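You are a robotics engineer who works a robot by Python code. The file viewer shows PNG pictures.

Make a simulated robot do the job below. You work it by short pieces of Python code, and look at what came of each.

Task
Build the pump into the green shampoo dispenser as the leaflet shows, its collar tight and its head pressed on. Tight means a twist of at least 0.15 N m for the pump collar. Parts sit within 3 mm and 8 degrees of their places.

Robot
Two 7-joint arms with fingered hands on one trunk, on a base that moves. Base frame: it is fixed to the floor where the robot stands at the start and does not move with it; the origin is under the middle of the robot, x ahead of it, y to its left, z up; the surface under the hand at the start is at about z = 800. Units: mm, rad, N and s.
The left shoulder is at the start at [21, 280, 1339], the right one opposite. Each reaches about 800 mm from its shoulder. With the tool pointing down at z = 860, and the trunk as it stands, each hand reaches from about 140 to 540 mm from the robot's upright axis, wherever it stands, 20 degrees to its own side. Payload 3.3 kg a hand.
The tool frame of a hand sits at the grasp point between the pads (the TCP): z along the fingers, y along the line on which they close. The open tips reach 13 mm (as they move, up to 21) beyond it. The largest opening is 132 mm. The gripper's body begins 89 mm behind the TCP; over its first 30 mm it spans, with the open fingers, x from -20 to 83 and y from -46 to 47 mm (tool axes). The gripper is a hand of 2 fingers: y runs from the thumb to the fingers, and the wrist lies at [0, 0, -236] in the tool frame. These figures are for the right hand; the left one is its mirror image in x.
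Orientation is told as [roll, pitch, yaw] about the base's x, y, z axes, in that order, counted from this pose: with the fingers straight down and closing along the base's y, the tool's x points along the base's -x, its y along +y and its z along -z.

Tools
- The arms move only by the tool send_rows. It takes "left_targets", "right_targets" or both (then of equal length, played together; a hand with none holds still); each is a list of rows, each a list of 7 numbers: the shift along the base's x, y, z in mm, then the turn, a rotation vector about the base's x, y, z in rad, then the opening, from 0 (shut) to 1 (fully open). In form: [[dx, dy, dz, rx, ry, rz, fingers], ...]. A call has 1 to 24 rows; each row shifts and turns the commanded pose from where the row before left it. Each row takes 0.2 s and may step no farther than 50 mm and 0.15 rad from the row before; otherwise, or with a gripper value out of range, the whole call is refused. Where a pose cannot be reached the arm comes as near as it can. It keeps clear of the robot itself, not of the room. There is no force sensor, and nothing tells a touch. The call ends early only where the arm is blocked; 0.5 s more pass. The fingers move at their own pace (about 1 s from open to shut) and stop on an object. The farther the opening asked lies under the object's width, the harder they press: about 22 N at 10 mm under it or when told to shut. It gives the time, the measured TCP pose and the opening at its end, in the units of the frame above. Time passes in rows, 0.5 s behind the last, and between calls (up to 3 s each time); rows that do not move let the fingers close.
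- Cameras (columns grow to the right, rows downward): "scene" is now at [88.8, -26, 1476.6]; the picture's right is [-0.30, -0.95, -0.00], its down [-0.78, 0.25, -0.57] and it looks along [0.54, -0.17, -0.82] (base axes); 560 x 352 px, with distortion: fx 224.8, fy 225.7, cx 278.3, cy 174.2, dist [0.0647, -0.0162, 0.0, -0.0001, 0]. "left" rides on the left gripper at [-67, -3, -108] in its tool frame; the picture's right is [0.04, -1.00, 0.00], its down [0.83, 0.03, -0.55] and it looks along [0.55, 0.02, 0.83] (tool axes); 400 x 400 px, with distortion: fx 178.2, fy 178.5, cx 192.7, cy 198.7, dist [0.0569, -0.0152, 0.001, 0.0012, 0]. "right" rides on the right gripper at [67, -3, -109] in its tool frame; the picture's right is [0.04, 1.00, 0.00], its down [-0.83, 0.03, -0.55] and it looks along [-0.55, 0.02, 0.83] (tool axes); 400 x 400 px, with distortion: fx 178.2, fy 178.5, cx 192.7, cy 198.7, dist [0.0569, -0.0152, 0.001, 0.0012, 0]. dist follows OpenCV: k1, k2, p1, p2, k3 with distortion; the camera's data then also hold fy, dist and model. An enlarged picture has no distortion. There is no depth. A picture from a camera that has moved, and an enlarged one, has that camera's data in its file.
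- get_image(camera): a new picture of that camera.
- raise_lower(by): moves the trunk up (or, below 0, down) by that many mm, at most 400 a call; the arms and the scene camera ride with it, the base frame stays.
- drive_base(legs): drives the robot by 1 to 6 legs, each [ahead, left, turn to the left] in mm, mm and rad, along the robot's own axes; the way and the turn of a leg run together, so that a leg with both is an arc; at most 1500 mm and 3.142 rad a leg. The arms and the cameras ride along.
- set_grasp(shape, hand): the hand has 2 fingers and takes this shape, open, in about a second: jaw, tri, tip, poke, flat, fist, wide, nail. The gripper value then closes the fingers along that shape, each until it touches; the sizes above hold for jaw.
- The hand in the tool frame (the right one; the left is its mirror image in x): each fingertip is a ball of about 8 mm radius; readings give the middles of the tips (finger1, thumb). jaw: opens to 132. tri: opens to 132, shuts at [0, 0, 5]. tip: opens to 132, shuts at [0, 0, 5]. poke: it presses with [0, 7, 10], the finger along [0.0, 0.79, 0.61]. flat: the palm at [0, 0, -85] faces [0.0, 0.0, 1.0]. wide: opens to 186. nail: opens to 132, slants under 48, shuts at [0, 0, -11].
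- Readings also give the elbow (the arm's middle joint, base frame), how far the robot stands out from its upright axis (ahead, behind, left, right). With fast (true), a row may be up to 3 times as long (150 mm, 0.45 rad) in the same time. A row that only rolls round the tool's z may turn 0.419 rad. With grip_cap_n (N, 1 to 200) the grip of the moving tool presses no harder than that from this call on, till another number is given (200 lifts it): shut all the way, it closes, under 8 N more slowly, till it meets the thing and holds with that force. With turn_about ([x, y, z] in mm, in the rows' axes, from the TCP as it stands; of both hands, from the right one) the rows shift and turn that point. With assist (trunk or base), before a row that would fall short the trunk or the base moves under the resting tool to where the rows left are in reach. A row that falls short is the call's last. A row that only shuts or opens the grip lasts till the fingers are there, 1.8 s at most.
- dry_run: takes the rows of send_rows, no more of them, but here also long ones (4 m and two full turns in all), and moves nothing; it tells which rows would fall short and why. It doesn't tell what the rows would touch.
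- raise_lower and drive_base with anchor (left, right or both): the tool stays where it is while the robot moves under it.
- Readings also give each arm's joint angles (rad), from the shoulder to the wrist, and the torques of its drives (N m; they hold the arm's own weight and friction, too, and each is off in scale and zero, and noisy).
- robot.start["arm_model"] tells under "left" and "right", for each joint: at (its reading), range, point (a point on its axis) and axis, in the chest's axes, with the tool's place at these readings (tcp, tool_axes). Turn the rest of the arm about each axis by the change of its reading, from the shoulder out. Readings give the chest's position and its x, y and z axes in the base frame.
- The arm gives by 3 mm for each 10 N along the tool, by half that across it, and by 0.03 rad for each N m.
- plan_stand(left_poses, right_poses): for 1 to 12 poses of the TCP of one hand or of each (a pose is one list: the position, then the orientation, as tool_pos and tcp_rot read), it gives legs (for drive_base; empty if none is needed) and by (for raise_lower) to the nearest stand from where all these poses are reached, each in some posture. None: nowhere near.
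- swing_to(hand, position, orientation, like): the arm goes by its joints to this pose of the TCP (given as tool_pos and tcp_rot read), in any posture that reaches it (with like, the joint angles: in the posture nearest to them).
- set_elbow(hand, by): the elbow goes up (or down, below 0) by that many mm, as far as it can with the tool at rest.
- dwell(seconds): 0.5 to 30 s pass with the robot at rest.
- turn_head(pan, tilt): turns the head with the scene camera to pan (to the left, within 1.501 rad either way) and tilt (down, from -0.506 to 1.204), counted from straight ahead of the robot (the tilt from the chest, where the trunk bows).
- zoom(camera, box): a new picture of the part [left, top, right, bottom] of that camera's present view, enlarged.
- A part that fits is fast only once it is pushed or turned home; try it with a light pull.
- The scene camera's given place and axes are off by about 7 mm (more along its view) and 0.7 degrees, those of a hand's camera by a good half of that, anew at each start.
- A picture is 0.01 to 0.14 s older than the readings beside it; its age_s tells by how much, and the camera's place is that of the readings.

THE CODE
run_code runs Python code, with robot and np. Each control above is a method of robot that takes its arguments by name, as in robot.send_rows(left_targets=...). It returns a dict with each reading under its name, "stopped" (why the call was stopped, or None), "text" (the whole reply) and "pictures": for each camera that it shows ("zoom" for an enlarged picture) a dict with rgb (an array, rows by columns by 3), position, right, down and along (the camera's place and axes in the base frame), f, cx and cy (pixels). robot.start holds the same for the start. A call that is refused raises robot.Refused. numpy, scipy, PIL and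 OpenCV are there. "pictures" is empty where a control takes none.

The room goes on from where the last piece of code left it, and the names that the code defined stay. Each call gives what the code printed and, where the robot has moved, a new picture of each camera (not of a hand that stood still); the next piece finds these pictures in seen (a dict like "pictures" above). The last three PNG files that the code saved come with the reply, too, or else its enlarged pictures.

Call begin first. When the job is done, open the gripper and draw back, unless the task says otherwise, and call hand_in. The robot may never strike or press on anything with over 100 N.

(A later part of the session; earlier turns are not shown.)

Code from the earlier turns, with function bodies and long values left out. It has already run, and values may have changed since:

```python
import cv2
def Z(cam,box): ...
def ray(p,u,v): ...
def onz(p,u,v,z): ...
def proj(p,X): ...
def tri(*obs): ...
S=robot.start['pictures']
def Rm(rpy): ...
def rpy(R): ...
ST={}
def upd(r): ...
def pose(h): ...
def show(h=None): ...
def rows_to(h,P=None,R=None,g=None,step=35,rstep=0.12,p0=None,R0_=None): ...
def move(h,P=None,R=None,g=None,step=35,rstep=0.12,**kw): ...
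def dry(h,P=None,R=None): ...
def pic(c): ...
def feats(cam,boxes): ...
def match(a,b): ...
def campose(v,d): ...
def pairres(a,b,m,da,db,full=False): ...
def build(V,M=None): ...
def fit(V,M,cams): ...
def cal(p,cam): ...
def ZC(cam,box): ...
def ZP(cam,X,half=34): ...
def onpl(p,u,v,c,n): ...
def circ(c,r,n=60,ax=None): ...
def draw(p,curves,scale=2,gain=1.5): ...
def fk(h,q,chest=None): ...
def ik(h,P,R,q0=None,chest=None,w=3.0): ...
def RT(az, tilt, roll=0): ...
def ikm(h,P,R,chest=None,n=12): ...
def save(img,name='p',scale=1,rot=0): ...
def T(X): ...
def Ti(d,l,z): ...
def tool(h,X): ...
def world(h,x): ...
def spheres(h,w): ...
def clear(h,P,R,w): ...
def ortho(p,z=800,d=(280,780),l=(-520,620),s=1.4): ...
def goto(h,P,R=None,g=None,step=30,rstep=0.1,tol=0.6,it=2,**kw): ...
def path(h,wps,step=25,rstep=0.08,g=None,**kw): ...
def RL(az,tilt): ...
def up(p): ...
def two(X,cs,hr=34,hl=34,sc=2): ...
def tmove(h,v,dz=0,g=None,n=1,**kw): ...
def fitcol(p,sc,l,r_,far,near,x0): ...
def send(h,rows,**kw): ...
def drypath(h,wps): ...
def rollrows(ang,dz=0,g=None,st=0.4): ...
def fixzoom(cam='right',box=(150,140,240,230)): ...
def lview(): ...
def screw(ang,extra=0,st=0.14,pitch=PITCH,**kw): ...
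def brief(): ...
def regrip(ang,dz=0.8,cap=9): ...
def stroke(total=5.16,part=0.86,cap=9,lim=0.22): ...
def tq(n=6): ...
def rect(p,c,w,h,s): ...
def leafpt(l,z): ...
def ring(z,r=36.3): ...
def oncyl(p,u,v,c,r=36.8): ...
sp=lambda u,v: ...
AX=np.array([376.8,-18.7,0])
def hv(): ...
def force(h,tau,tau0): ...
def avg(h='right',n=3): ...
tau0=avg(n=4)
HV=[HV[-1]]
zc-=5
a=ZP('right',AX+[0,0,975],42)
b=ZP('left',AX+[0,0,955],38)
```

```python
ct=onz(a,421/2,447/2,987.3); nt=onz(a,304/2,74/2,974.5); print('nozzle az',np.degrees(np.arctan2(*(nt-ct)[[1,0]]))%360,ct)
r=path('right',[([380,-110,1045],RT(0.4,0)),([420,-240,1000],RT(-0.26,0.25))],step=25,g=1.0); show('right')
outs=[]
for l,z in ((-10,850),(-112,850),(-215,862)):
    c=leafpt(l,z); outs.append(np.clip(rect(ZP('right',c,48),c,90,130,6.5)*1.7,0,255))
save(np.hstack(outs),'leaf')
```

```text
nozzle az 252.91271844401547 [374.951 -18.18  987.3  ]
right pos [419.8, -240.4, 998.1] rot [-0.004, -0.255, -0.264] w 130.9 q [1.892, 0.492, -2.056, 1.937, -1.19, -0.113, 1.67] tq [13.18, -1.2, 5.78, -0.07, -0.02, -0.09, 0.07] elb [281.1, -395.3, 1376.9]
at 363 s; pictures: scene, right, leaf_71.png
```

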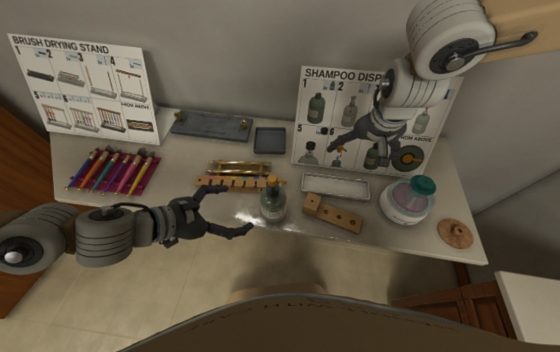

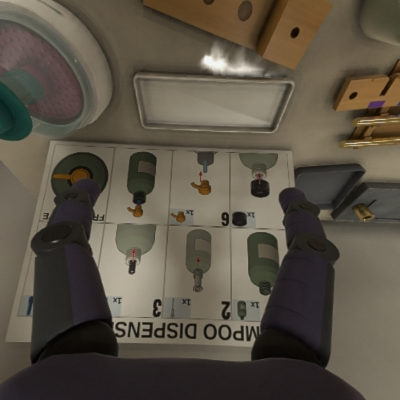

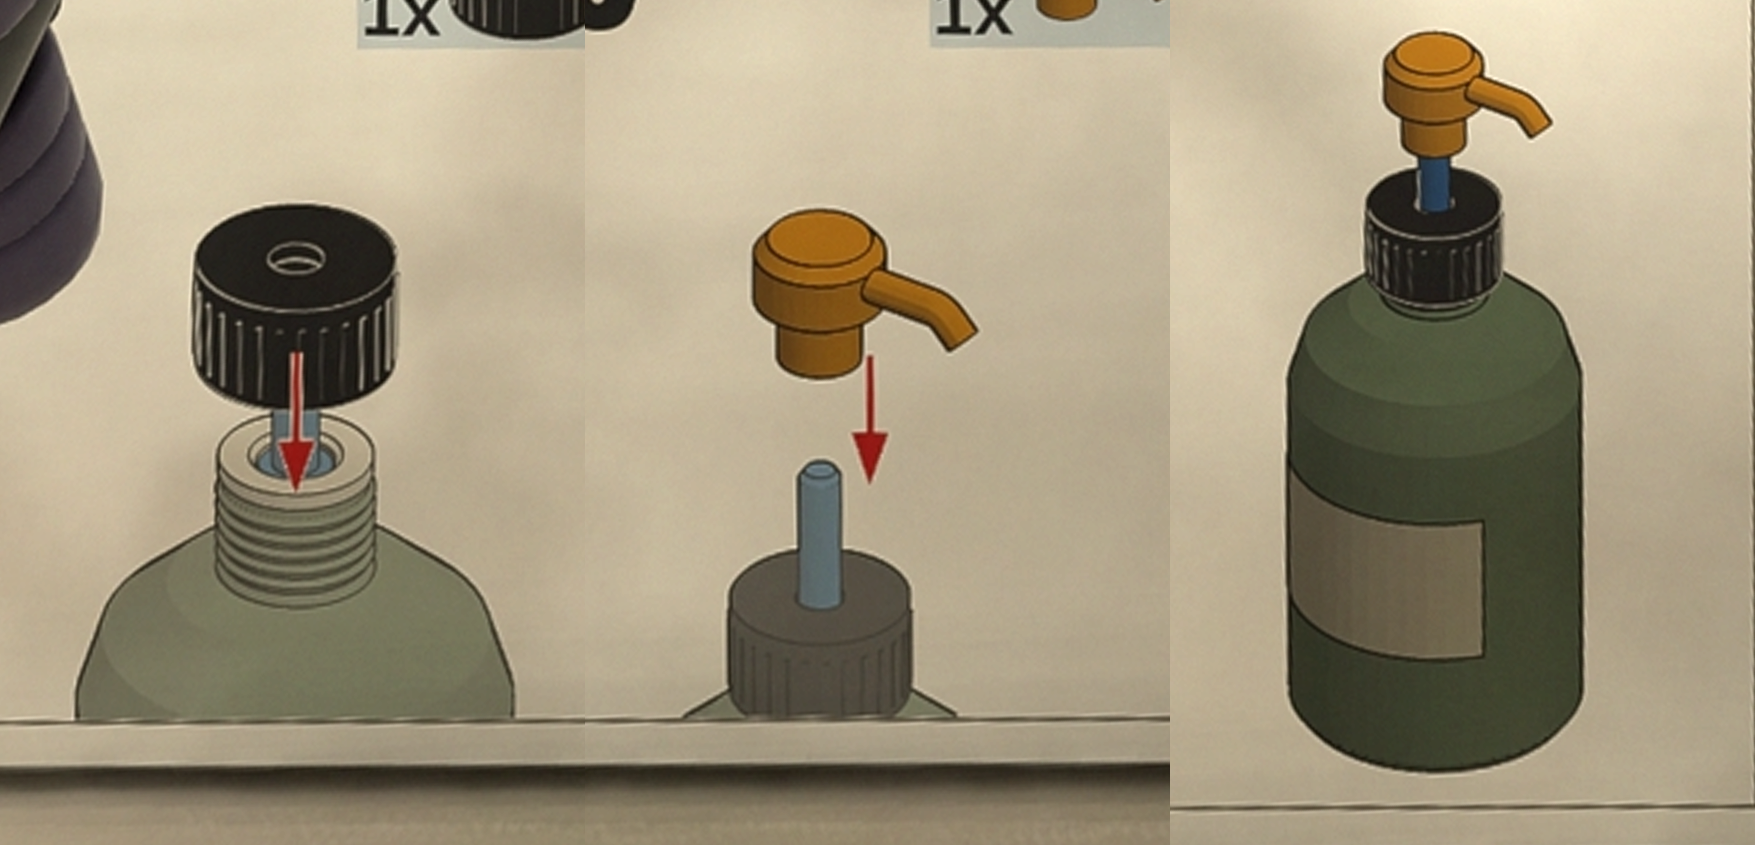

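```python
lb=ZP('left',AX+[0,0,895],75)
wps=[([325,130,1000],RL(-1.05,0.7)),([340,260,1090],RL(-0.6,0.3))]
if drypath('left',wps): r=path('left',wps,step=25,g=1.0)
wps=[([370,-300,1110],RT(-0.26,0.0))]
if drypath('right',wps): r=path('right',wps,step=25,g=1.0)
upd(robot.dwell(seconds=2)); show()
sb=ZP('scene',AX+[0,0,900],32)
i1=cv2.resize(draw(sb,[],2),(1280,800))[:,340:940]
save(np.hstack([i1,up(draw(lb,[],2))]),'b')
save(np.vstack([ortho(cal(S['scene'],'scene'),s=1.2),ortho(cal(pic('scene'),'scene'),s=1.2)]),'o')
```

```text
5 every row is in reach
3 every row is in reach
left pos [340.0, 258.5, 1088.4] rot [-0.001, 0.293, 2.54] w 131.5 q [2.053, 0.937, -1.78, 2.386, -1.295, 0.094, 0.873] tq [9.26, -2.56, 5.18, -2.11, 0.17, -0.08, 0.07] elb [194.8, 498.0, 1391.2]
right pos [369.7, -298.6, 1112.6] rot [0.003, 0.0, -0.262] w 130.9 q [2.29, 0.674, -2.147, 1.934, -1.285, 0.468, 1.429] tq [11.37, -2.78, 5.36, -0.95, 0.07, 0.13, 0.1] elb [217.6, -440.0, 1451.6]
at 370 s; pictures: scene, right, left, b_72.png, o_73.png
```

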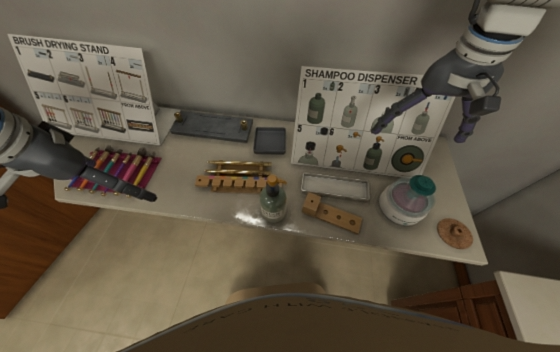

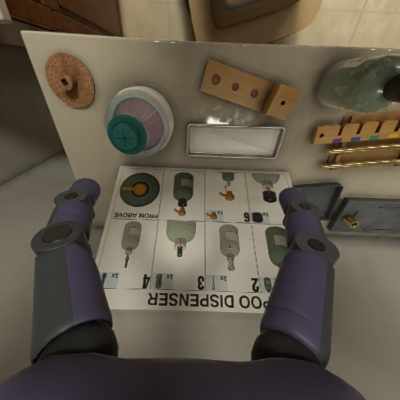

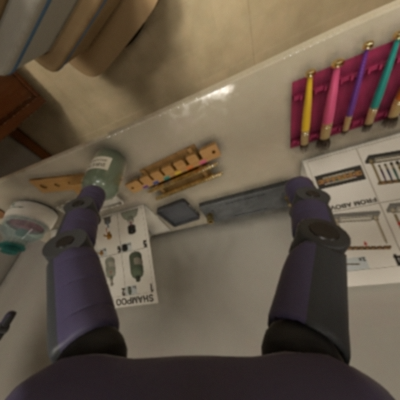

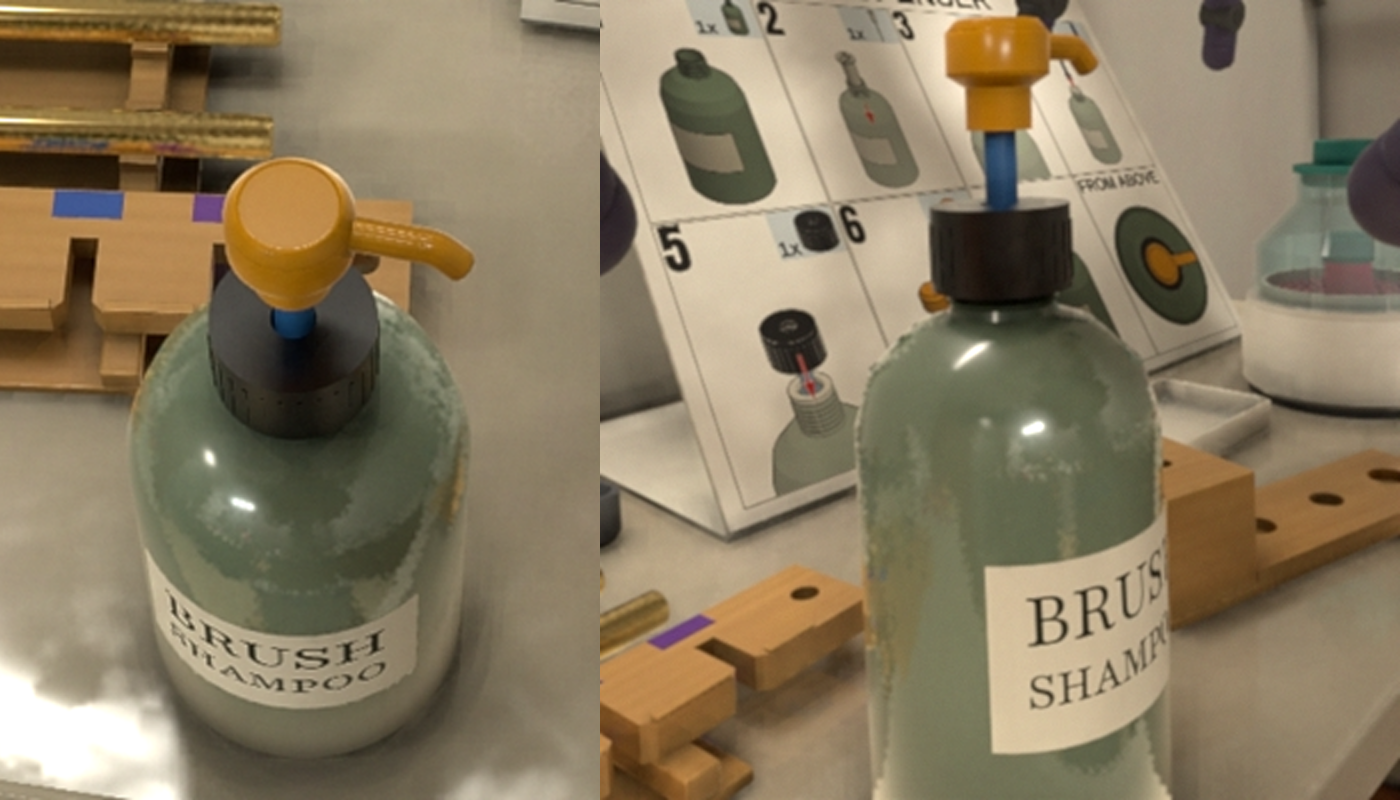

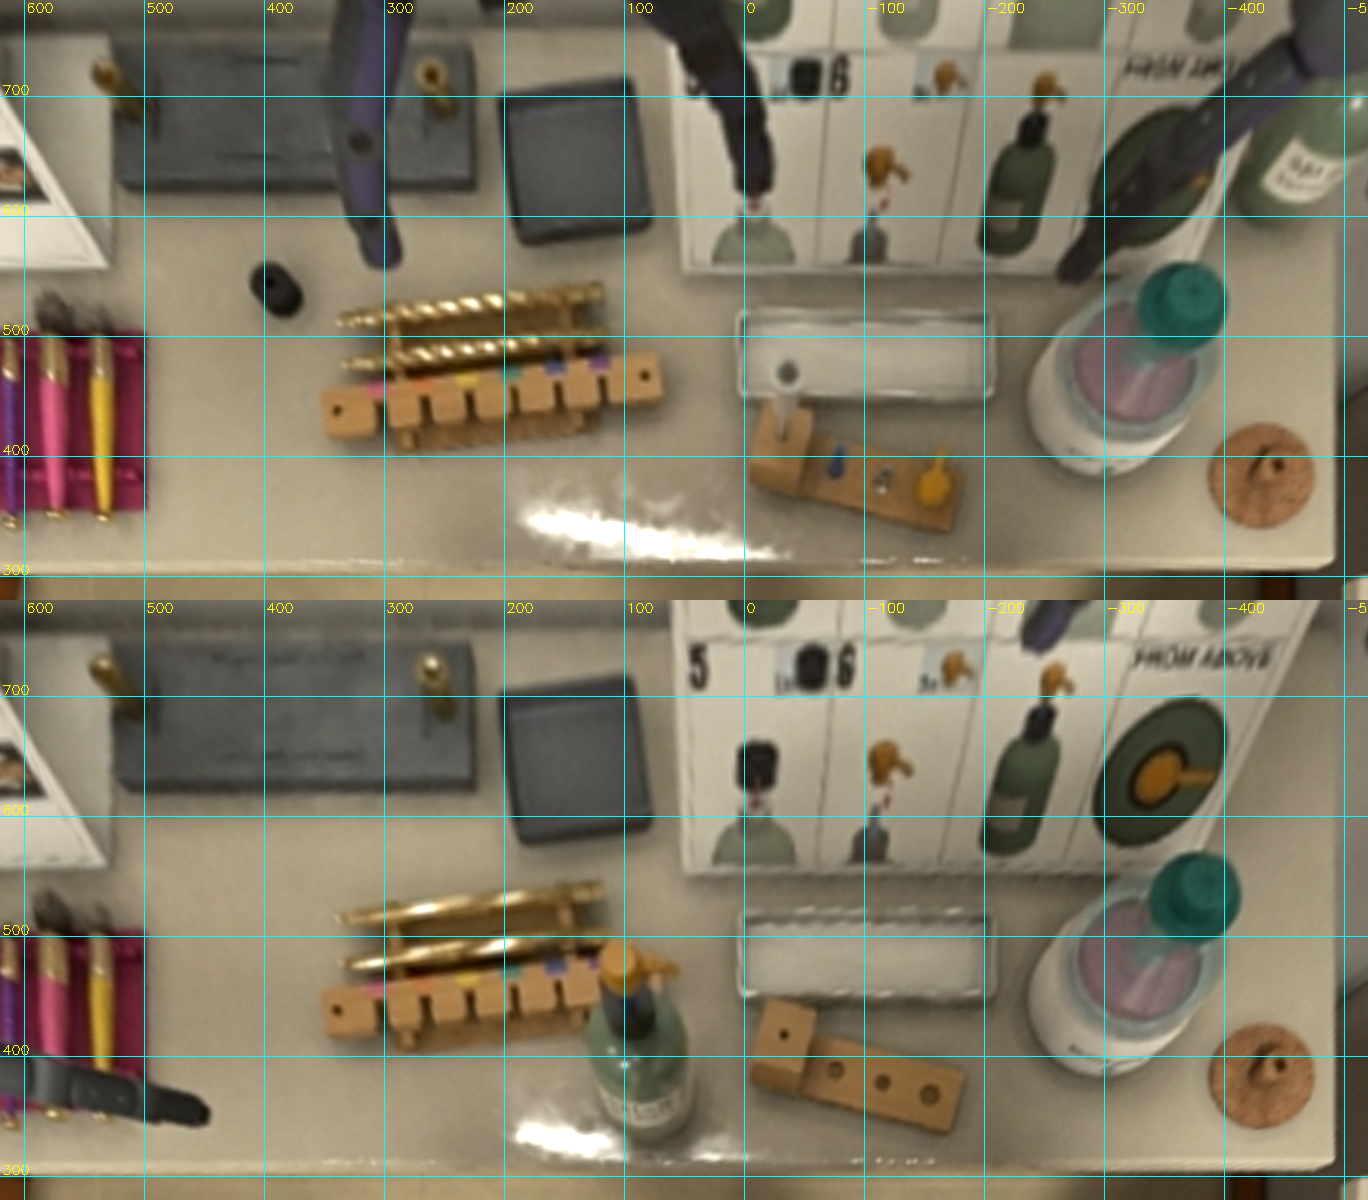

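Request:
hand_in()

```text
Handed in.
```

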